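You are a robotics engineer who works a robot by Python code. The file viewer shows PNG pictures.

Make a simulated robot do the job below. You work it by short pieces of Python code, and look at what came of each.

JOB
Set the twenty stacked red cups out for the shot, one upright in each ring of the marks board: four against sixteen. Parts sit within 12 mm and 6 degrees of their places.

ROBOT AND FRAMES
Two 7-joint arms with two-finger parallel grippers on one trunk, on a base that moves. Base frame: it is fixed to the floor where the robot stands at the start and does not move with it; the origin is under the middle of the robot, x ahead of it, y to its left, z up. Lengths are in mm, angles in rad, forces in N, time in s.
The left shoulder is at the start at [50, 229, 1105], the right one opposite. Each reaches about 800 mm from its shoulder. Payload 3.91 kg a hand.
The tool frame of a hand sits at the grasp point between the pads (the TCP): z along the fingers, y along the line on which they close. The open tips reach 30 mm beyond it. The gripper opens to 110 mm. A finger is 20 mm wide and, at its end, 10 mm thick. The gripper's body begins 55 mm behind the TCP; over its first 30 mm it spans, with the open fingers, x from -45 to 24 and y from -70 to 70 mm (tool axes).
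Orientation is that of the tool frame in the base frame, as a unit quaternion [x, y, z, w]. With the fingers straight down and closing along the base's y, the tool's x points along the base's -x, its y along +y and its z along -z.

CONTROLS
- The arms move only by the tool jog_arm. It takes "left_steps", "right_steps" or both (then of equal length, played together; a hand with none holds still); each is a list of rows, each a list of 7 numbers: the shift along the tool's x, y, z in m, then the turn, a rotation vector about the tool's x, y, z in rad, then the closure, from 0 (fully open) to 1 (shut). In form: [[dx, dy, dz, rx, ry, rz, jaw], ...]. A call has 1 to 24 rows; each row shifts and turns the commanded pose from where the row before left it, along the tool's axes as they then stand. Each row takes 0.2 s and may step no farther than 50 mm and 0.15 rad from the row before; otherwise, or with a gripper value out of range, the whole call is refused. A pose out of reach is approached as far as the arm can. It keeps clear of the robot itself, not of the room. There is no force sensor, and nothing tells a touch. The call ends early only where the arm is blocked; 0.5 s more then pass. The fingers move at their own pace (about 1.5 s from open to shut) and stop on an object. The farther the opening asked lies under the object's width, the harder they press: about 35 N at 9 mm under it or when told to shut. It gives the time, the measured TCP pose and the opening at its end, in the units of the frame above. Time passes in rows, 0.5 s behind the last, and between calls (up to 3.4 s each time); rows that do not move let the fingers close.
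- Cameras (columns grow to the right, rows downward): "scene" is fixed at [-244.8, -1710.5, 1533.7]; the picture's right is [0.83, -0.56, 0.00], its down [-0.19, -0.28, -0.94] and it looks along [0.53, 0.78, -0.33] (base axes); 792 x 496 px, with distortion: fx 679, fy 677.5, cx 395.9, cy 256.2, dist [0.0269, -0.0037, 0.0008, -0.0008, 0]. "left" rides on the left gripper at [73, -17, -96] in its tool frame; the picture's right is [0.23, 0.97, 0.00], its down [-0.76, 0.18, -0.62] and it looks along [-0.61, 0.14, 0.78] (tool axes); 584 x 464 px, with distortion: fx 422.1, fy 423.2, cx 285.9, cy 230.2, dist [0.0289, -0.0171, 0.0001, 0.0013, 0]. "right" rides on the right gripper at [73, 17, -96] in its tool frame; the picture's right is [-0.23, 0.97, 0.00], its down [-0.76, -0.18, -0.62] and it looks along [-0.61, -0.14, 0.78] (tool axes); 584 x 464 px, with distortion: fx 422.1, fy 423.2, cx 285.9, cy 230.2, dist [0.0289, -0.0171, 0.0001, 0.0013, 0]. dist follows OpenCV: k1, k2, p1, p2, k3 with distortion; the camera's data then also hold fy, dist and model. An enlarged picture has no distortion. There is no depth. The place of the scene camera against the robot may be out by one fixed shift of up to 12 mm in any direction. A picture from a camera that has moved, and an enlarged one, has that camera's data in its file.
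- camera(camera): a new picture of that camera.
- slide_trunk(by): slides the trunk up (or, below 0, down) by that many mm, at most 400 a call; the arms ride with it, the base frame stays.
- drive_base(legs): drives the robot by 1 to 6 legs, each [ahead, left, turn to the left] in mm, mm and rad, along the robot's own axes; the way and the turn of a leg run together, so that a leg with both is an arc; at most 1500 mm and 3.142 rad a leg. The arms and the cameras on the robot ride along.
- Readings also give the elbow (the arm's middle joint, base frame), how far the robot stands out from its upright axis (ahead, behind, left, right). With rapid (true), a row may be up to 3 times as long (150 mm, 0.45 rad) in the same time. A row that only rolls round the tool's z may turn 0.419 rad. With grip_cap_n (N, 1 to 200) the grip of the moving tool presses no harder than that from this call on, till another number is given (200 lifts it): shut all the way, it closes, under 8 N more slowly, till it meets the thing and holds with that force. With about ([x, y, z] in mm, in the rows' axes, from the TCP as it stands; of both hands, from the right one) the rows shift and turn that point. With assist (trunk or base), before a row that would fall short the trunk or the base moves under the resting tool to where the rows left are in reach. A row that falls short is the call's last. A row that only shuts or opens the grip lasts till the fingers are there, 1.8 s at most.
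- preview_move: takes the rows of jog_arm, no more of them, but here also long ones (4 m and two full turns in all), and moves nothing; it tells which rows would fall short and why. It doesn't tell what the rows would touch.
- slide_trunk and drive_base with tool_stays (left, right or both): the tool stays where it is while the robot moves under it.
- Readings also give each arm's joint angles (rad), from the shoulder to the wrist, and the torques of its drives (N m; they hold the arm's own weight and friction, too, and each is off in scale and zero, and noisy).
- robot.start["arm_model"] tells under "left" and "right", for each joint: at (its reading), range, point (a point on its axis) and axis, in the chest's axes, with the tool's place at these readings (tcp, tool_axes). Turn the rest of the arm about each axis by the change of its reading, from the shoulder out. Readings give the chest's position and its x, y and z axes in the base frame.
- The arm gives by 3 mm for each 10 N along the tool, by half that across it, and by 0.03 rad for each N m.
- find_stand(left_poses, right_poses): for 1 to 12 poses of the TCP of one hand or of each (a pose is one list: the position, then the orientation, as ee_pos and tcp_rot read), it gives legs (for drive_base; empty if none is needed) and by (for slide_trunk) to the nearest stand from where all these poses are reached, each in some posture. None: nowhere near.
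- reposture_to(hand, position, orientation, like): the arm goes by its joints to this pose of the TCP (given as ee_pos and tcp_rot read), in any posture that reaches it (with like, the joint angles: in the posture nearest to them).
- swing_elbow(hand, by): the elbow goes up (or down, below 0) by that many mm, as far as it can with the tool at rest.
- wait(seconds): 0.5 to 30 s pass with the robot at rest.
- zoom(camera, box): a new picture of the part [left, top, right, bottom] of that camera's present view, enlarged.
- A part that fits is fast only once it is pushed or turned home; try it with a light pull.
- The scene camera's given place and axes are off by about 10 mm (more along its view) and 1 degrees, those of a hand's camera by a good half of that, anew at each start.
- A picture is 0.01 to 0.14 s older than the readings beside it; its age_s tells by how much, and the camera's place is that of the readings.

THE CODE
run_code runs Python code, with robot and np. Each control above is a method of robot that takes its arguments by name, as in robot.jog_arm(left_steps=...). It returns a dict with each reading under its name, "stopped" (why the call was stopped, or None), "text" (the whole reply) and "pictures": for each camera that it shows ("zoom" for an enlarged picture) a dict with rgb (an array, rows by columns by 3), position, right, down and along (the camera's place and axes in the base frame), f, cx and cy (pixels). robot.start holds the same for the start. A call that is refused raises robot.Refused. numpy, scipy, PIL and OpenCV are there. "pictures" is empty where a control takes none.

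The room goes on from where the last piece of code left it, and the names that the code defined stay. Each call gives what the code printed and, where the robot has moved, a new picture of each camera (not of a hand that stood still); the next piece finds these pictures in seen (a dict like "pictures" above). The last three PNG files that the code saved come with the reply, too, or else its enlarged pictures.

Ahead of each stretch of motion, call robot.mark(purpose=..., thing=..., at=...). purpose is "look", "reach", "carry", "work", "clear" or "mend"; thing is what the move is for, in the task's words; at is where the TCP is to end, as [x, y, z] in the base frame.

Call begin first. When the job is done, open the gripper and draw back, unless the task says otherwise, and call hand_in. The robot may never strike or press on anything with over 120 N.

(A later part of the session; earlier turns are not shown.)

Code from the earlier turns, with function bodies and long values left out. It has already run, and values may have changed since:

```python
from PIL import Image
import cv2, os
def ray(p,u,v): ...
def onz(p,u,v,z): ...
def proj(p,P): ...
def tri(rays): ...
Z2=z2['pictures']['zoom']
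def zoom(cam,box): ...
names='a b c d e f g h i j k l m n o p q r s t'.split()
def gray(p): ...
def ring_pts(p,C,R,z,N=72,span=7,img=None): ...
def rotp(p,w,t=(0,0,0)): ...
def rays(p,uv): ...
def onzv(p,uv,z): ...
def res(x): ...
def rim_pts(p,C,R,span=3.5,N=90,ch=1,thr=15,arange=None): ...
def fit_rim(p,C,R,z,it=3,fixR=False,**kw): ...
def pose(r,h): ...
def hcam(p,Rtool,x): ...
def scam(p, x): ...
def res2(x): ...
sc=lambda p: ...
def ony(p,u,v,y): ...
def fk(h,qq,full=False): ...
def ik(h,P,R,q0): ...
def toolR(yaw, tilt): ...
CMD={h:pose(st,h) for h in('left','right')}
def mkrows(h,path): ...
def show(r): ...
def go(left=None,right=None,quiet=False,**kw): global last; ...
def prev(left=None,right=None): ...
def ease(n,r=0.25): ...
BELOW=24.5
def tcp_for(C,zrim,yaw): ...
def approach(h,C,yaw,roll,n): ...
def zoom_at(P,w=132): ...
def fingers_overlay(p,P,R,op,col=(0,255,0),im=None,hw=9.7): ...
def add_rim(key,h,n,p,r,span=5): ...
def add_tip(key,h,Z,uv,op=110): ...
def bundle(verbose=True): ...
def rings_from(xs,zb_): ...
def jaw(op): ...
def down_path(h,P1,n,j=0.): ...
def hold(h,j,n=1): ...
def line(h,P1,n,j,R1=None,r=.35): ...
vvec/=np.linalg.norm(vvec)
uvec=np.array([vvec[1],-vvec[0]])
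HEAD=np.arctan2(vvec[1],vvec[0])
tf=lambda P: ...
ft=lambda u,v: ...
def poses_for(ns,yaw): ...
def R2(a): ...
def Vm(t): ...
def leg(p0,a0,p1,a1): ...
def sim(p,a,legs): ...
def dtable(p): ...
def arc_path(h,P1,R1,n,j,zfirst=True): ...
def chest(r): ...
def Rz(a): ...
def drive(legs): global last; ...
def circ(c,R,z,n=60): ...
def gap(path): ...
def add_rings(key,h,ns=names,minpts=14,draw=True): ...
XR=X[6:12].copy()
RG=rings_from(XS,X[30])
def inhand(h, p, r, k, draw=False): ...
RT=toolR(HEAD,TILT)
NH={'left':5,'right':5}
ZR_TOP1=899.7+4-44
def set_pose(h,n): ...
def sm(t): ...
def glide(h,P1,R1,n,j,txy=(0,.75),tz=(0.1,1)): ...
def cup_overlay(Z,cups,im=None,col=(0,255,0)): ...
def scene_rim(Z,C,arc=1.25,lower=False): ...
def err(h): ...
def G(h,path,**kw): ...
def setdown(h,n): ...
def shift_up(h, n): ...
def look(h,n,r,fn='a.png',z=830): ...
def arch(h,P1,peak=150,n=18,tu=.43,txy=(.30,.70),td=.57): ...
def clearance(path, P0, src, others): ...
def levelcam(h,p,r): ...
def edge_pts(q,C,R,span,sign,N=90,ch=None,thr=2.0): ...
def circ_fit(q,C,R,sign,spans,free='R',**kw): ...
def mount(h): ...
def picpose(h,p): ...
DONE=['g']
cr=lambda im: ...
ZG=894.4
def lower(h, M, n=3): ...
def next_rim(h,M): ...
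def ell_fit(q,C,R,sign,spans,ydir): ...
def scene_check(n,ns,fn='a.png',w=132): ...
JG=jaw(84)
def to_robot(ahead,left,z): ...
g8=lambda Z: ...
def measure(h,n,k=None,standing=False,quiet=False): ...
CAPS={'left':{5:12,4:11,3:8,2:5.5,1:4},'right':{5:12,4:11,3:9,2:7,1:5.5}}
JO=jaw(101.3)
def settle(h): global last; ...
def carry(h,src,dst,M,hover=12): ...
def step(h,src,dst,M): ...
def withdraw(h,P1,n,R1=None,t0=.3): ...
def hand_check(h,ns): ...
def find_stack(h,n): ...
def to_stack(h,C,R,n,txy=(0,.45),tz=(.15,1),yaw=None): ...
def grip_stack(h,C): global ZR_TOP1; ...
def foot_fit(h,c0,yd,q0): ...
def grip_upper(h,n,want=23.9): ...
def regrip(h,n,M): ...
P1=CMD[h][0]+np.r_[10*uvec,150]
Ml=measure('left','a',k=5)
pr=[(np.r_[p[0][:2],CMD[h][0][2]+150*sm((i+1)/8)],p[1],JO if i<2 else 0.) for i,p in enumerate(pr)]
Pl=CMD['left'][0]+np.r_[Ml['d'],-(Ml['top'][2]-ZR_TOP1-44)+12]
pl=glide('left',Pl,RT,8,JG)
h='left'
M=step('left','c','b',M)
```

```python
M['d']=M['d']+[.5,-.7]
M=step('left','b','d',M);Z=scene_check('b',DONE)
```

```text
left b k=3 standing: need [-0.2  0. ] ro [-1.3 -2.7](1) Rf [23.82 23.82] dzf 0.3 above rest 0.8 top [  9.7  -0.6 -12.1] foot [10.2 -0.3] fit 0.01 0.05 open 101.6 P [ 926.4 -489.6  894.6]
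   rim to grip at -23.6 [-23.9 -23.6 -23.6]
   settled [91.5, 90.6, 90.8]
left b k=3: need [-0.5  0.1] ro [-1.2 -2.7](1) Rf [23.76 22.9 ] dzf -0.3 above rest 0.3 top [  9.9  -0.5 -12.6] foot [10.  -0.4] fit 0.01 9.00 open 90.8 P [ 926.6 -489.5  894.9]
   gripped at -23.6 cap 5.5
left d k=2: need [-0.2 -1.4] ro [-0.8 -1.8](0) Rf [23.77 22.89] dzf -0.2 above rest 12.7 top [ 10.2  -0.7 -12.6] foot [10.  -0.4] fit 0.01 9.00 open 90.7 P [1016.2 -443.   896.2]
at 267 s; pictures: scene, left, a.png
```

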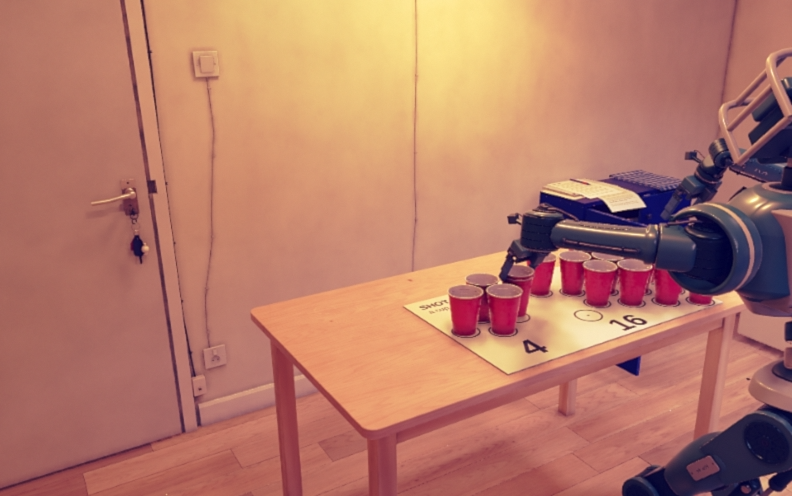

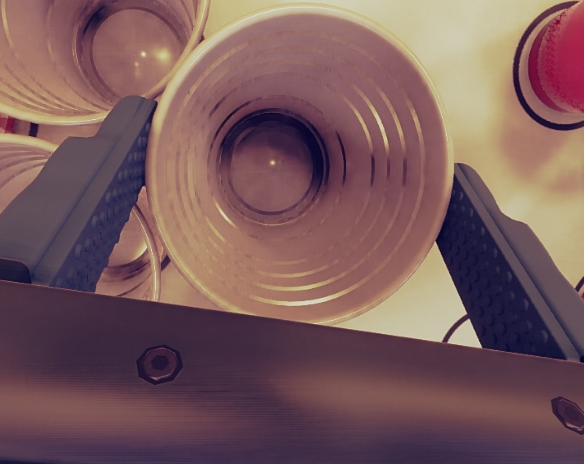

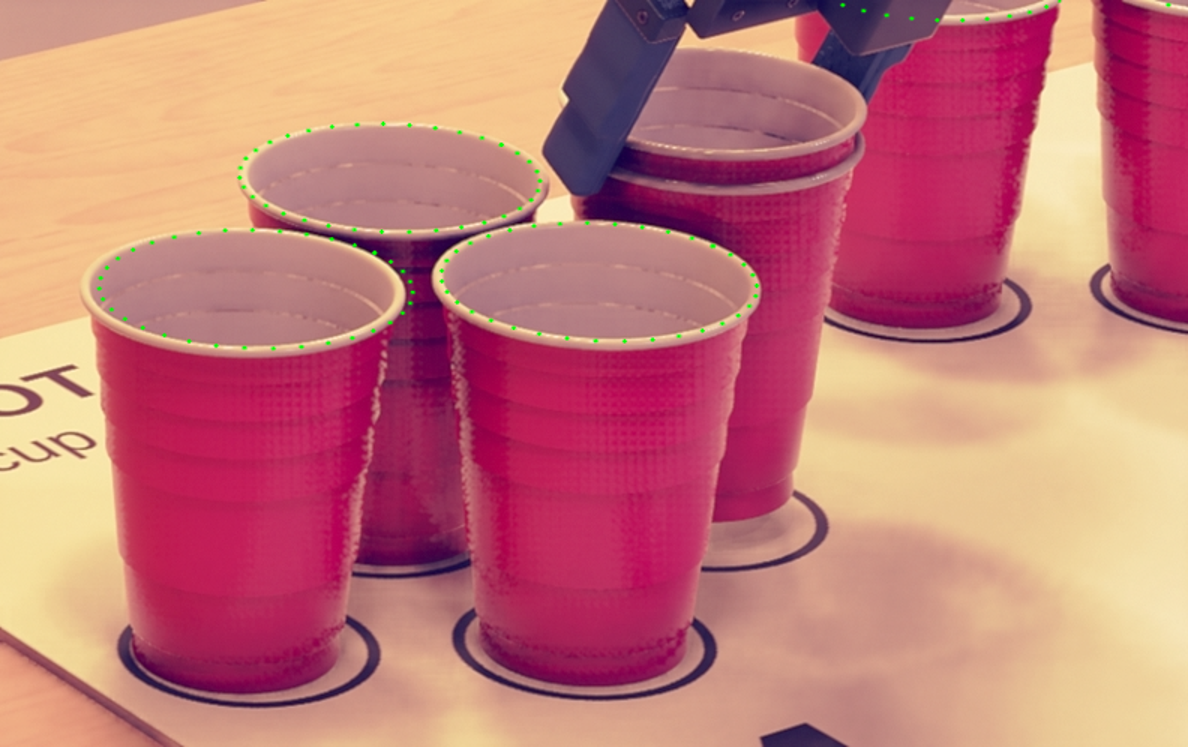

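```python
M['d']=M['d']+1.5*uvec
M=regrip('left','d',M)
M['d']=M['d']-0.5*uvec
P0=CMD['left'][0];pa=arch('left',P0+np.r_[RG['j']-RG['d']+M['d'],1],n=21,tu=.37,txy=(.28,.72),td=.63)
print(max(np.linalg.norm(r_[:3]) for r_ in mkrows('left',pa)),clearance(pa,P0,'d',['b','c','k','e','f']),prev(left=pa))
carry('left','d','j',M);M=measure('left','j');Z=scene_check('d',DONE,'b.png',w=150);Z=scene_check('j',DONE)
```

```text
left d k=2 standing: need [0.4 1. ] ro [-0.9 -1.4](1) Rf [23.85 23.85] dzf 0.6 above rest -0.1 top [  8.4   0.6 -24.3] foot [8.9 1.3] fit 0.01 0.12 open 101.5 P [1017.9 -444.2  894.8]
   rim to grip at -24.1 [-24.1 -24.8 -23.5]
   settled [88.1, 88.0]
left d k=2: need [0.2 1.5] ro [-0.9 -1.7](0) Rf [23.83 22.33] dzf 0.4 above rest 0.6 top [  9.2  -0.5 -24.1] foot [ 9.  -0.4] fit 0.01 9.00 open 88.0 P [1015.9 -444.8  895.1]
   gripped at -23.4 cap 4
0.03262557771798601 (np.float64(5.5), np.float64(8.2)) every row is in reach
left j k=1: need [-0.6 -0.7] ro [-0.9 -1.7](0) Rf [23.75 22.34] dzf -0.4 above rest 12.3 top [  9.   -0.5 -23.4] foot [ 9.  -0.3] fit 0.00 9.00 open 88.4 P [1186.6 -553.3  895.8]
at 277 s; pictures: scene, left, b.png, a.png
```

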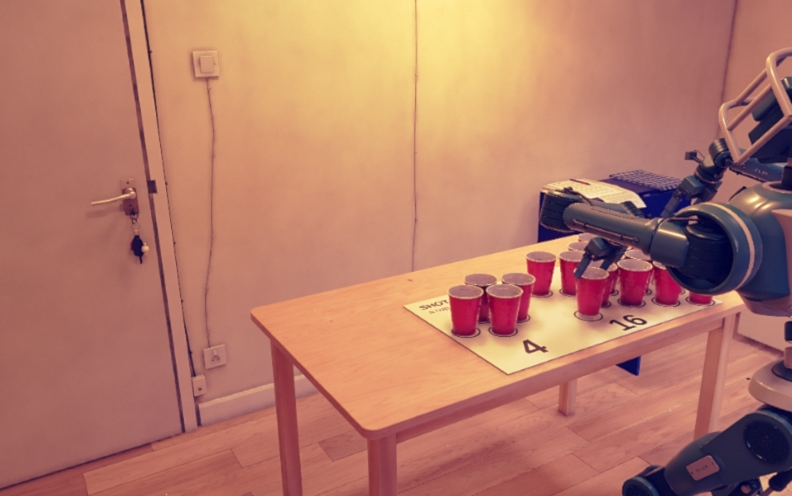

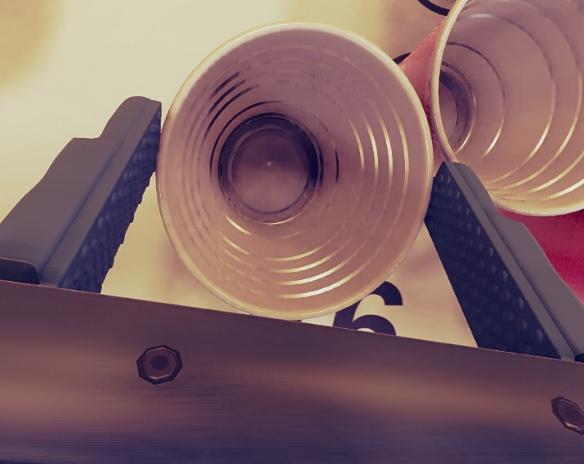

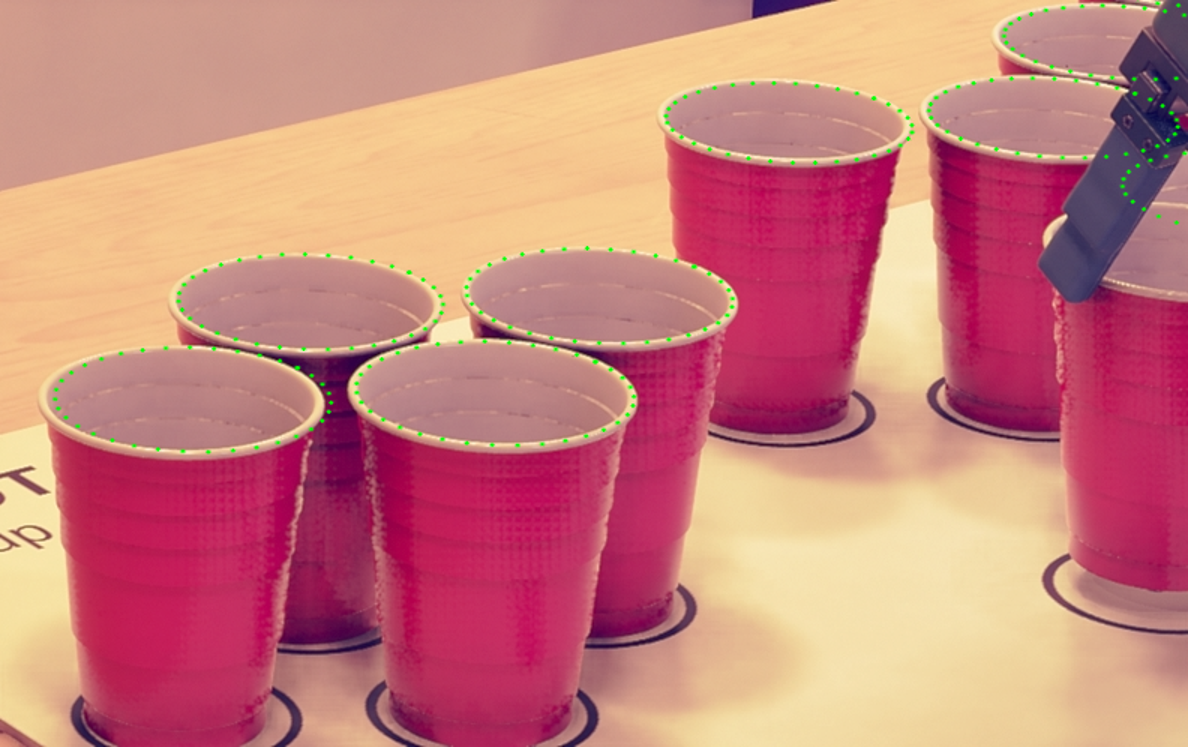

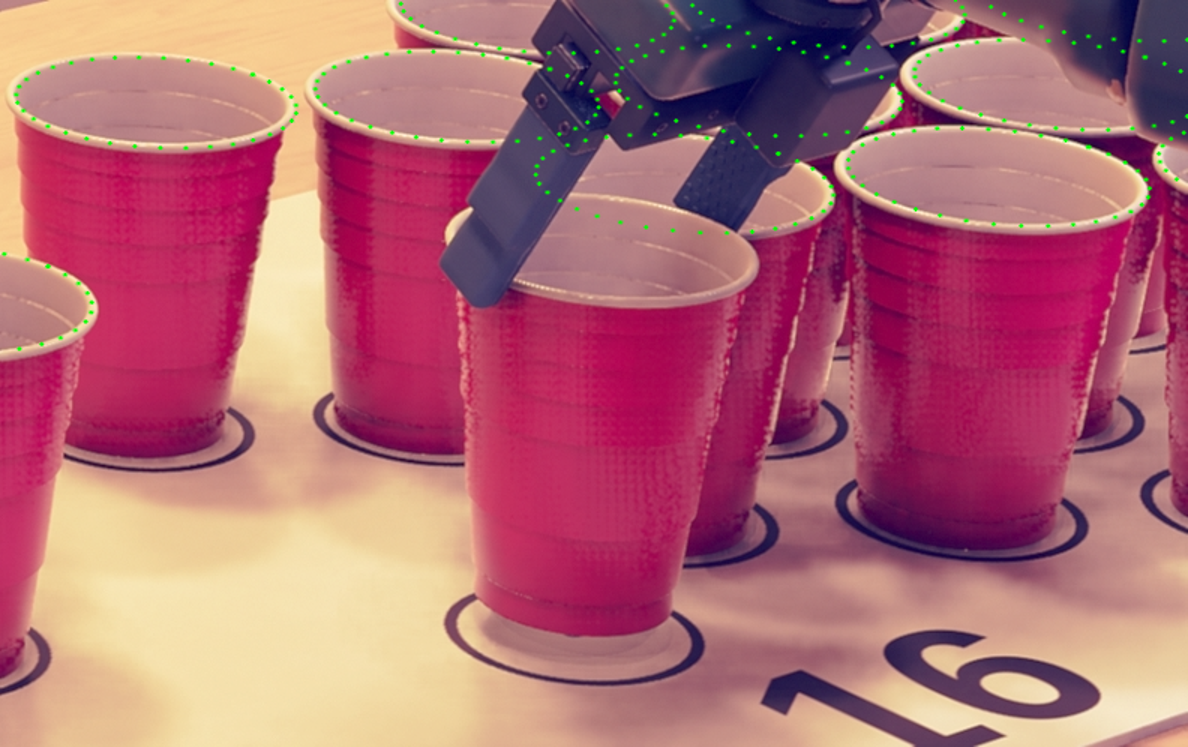

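```python
M['d']=M['d']-0.7*uvec
lower('left',M)
P0=CMD['left'][0].copy();P1=P0+np.r_[-30*uvec-20*vvec,170]
robot.mark(purpose='clear',thing='red cup in its ring',at=[float(v) for v in P1])
G('left',hold('left',JO),quiet=True);NH['left']=0;DONE.append('j')
n=9;pl=[(np.r_[P0[:2]+(P1-P0)[:2]*sm(((i+1)/n-.35)/.65),P0[2]+170*sm((i+1)/n)],RT,JO if i<2 else 0.) for i in range(n)]
r=G('left',pl+pl[-1:])
print(sorted(DONE),len(set(DONE)))
Image.fromarray(hand_check('left',DONE)).resize((1168,928),Image.BICUBIC).save('b.png')
Z=zoom('scene',[430,200,740,375]);Image.fromarray(cup_overlay(Z,[(np.r_[RG[m],ZR_TOP1],45.5) for m in DONE])).resize((1584,996),Image.BICUBIC).save('a.png')
```

```text
left [1154.1 -570.4 1052.3] err [ 1.2  0.7 -1.2] [ 0.004 -0.002 -0.002] open 110.1 q [1.95, 0.459, -1.635, 1.881, -1.738, 1.478, 1.422] elb [851.9, -718.0, 1210.0]
right [1454.4 -624.1 1031.7] err [ 0.3 -1.3 -4.1] [-0.    -0.002 -0.006] open 109.8 q [1.391, 1.073, -1.019, 2.21, -1.883, 1.696, 1.042] elb [1688.4, -862.5, 1086.9]
t 280.3 stopped None base [1188.5, -1051.6, 1.522] chest [1183.9, -1054.1, 1105.6] [0.0482, 0.9988, 0.0]
['a', 'b', 'c', 'd', 'e', 'f', 'g', 'h', 'i', 'j', 'k', 'l', 'm', 'n', 'o', 'p', 'q', 'r', 's', 't'] 20
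at 280 s; pictures: scene, left, b.png, a.png
```

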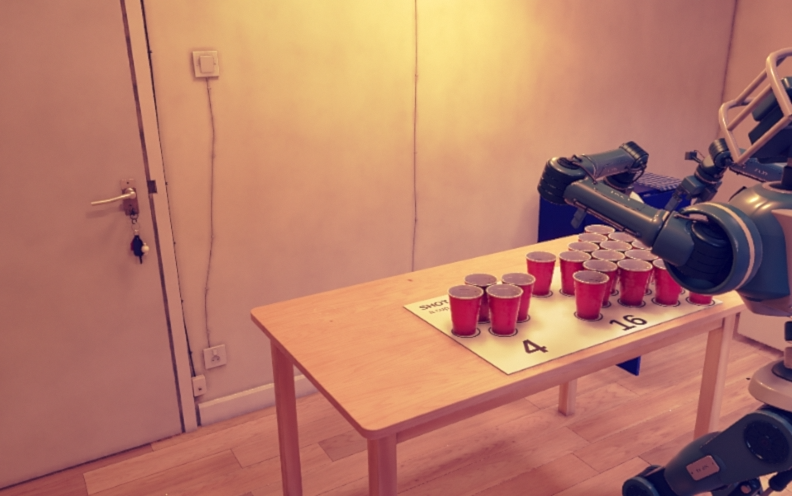

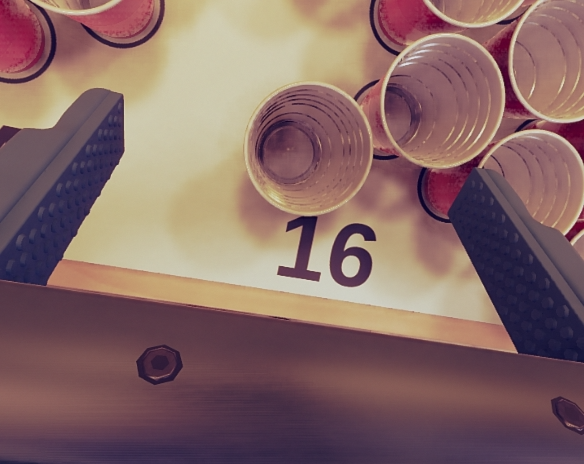

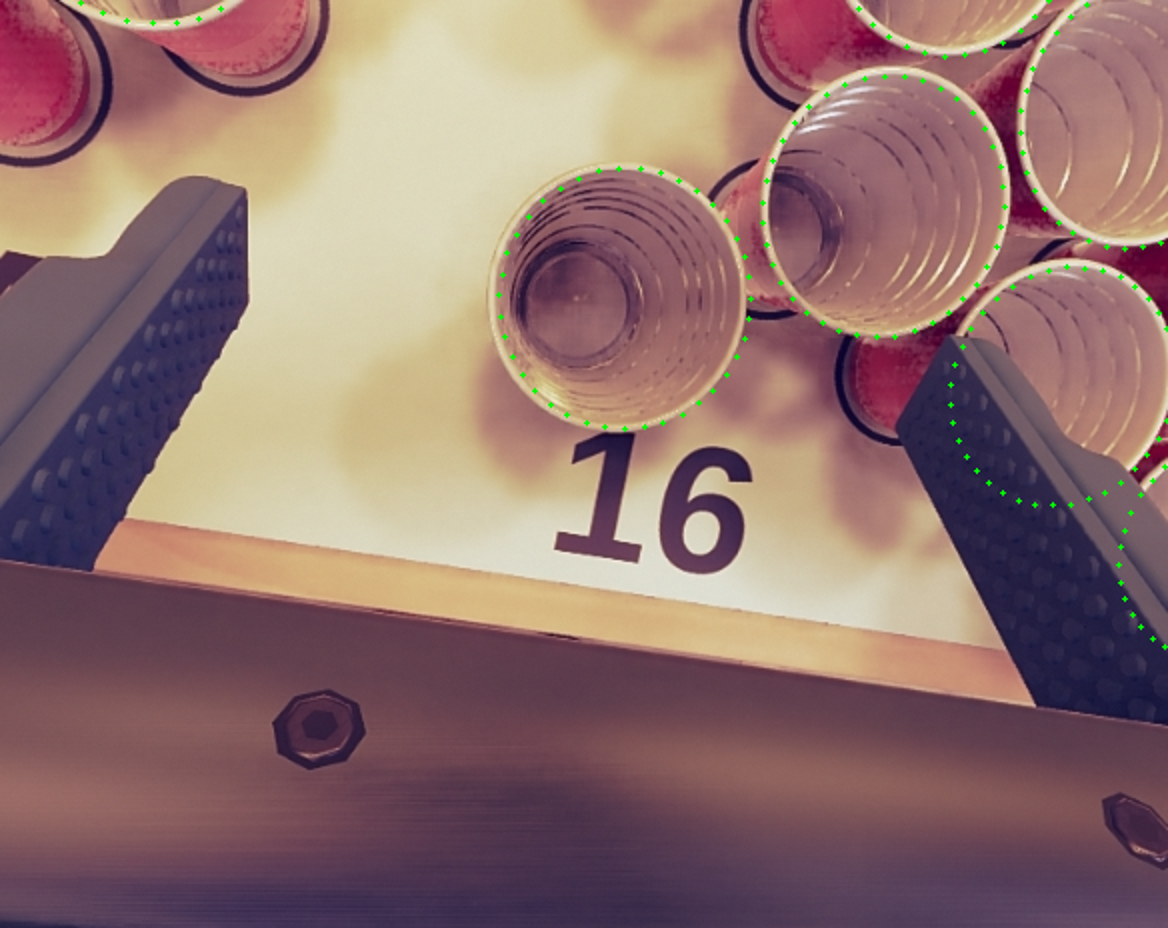

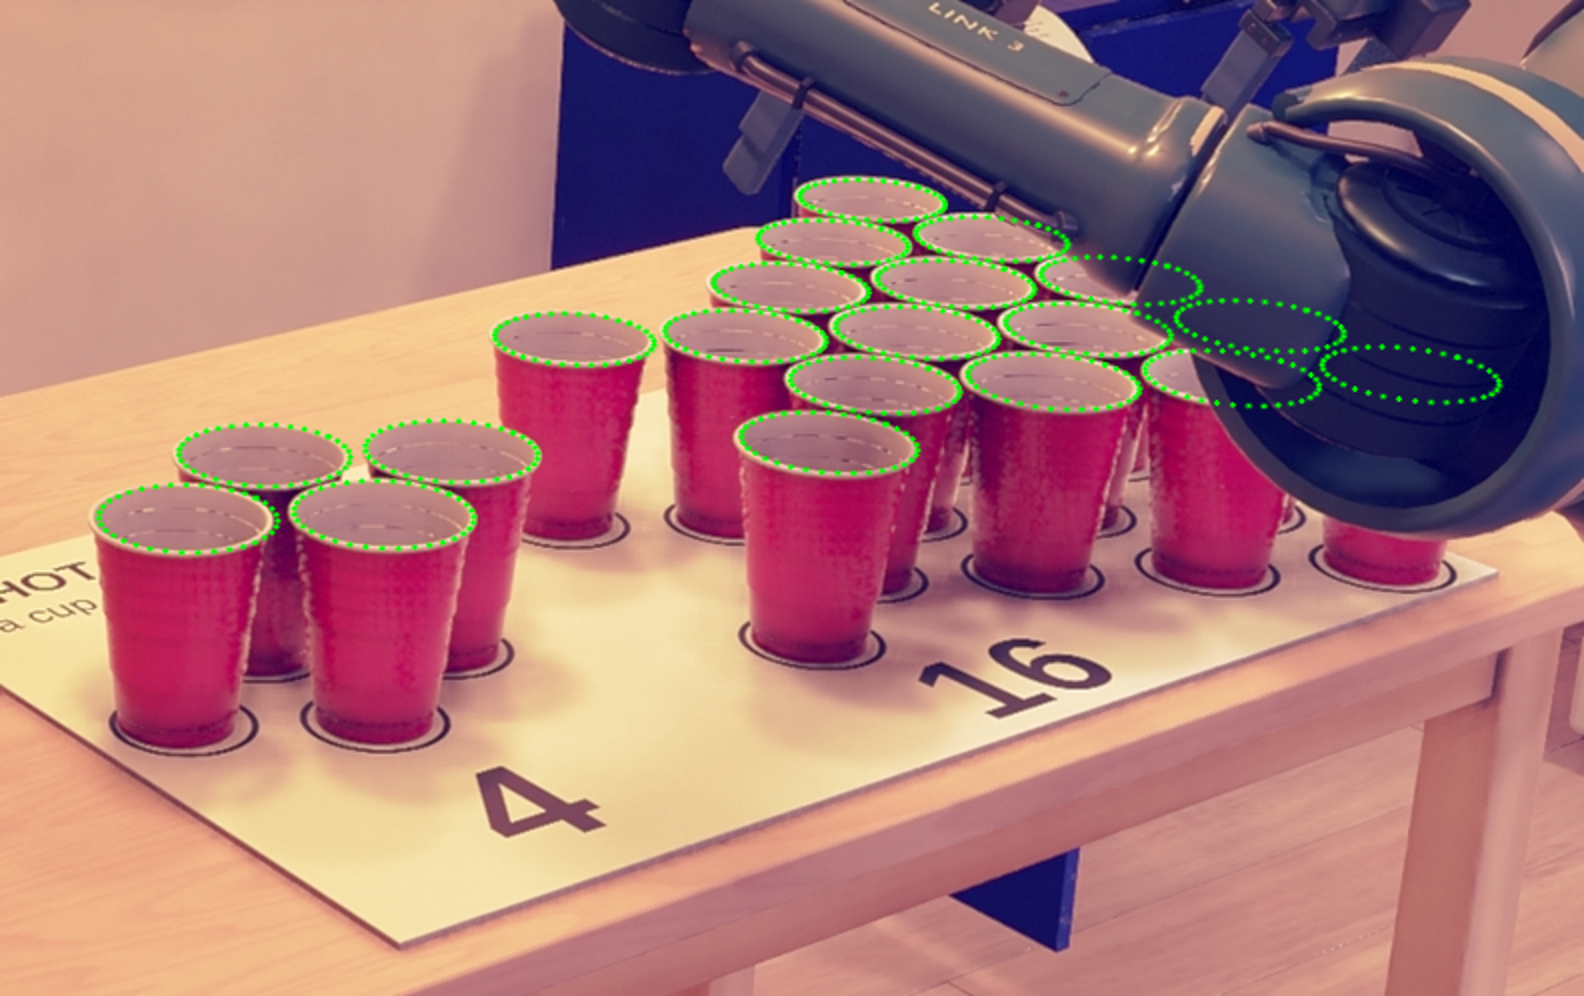

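```python
p=robot.camera(camera='right')['pictures']['right'];P,R=picpose('right',p);qh=hcam(p,R,XR)
worst=0
for m in names:
    if m in 'rst':
        C,Rr,pts,e=fit_rim(qh,RG[m],45.5,ZR_TOP1,span=4,it=3,fixR=True,ch=2);src='hand';N=len(pts)
    else:
        Z=zoom_at([*RG[m],ZR_TOP1]);C,N,e=scene_rim(Z,np.r_[RG[m],ZR_TOP1]);src='scene'
    d=C[:2]-RG[m];worst=max(worst,np.linalg.norm(d));print(m,src,d.round(1),round(np.linalg.norm(d),1),N,round(e,2))
print('worst',worst)
Zn=zoom('scene',[400,240,740,390])
a_=Z2['rgb'].astype(np.float32).mean(2)[290:400,200:400];b_=Zn['rgb'].astype(np.float32).mean(2)[290:400,200:400]
print('board shift px',cv2.phaseCorrelate(a_,b_,cv2.createHanningWindow((200,110),cv2.CV_32F)))
Image.fromarray(hand_check('right',DONE)).resize((1168,928),Image.BICUBIC).save('b.png');Image.fromarray(Zn['rgb']).save('a.png')
```

```text
a scene [-3.4  2.2] 4.0 89 0.09
b scene [-0.4  0.4] 0.6 86 0.05
c scene [-1.9  0.7] 2.0 86 0.24
d scene [-0.2 -0.1] 0.2 86 0.25
e scene [0.6 3. ] 3.1 86 0.25
f scene [-1.2  1.6] 2.1 88 0.11
g scene [-2.4  2.4] 3.4 85 0.22
h scene [0.5 0.1] 0.5 80 0.19
i scene [-0.1  1.4] 1.4 84 0.15
j scene [-2.8  0.4] 2.9 90 0.06
k scene [0.8 1.9] 2.1 88 0.19
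l scene [0.1 2.3] 2.3 89 0.19
m scene [0.5 2.5] 2.5 84 0.22
n scene [3.2 1.3] 3.5 58 0.22
o scene [-2.   0.9] 2.2 89 0.15
p scene [-2.   1.2] 2.4 70 0.26
q scene [1.7 2.7] 3.2 37 0.17
r hand [ 1.1 -3.8] 3.9 90 0.12
s hand [ 2.7 -3.6] 4.5 67 0.11
t hand [ 0.2 -2.9] 2.9 61 0.21
worst 4.503647502748049
board shift px ((-0.005710590415048955, 0.039094423755493324), 0.9207745210329692)
at 280 s; pictures: b.png, a.png
```

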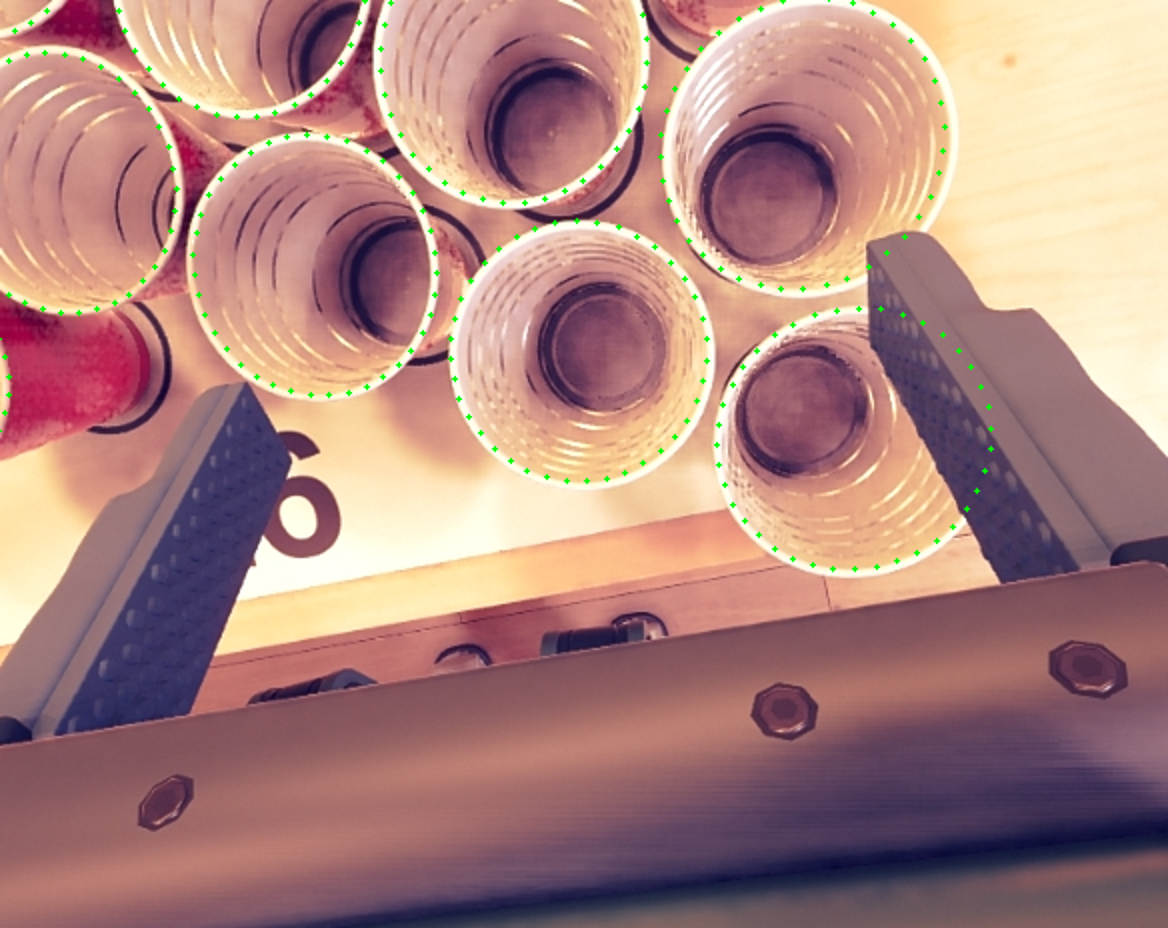

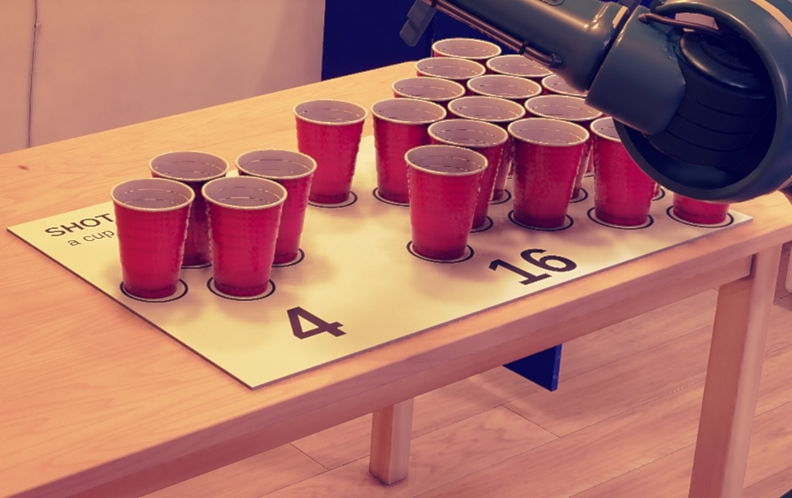

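Request:
hand_in()

```text
Handed in.
```

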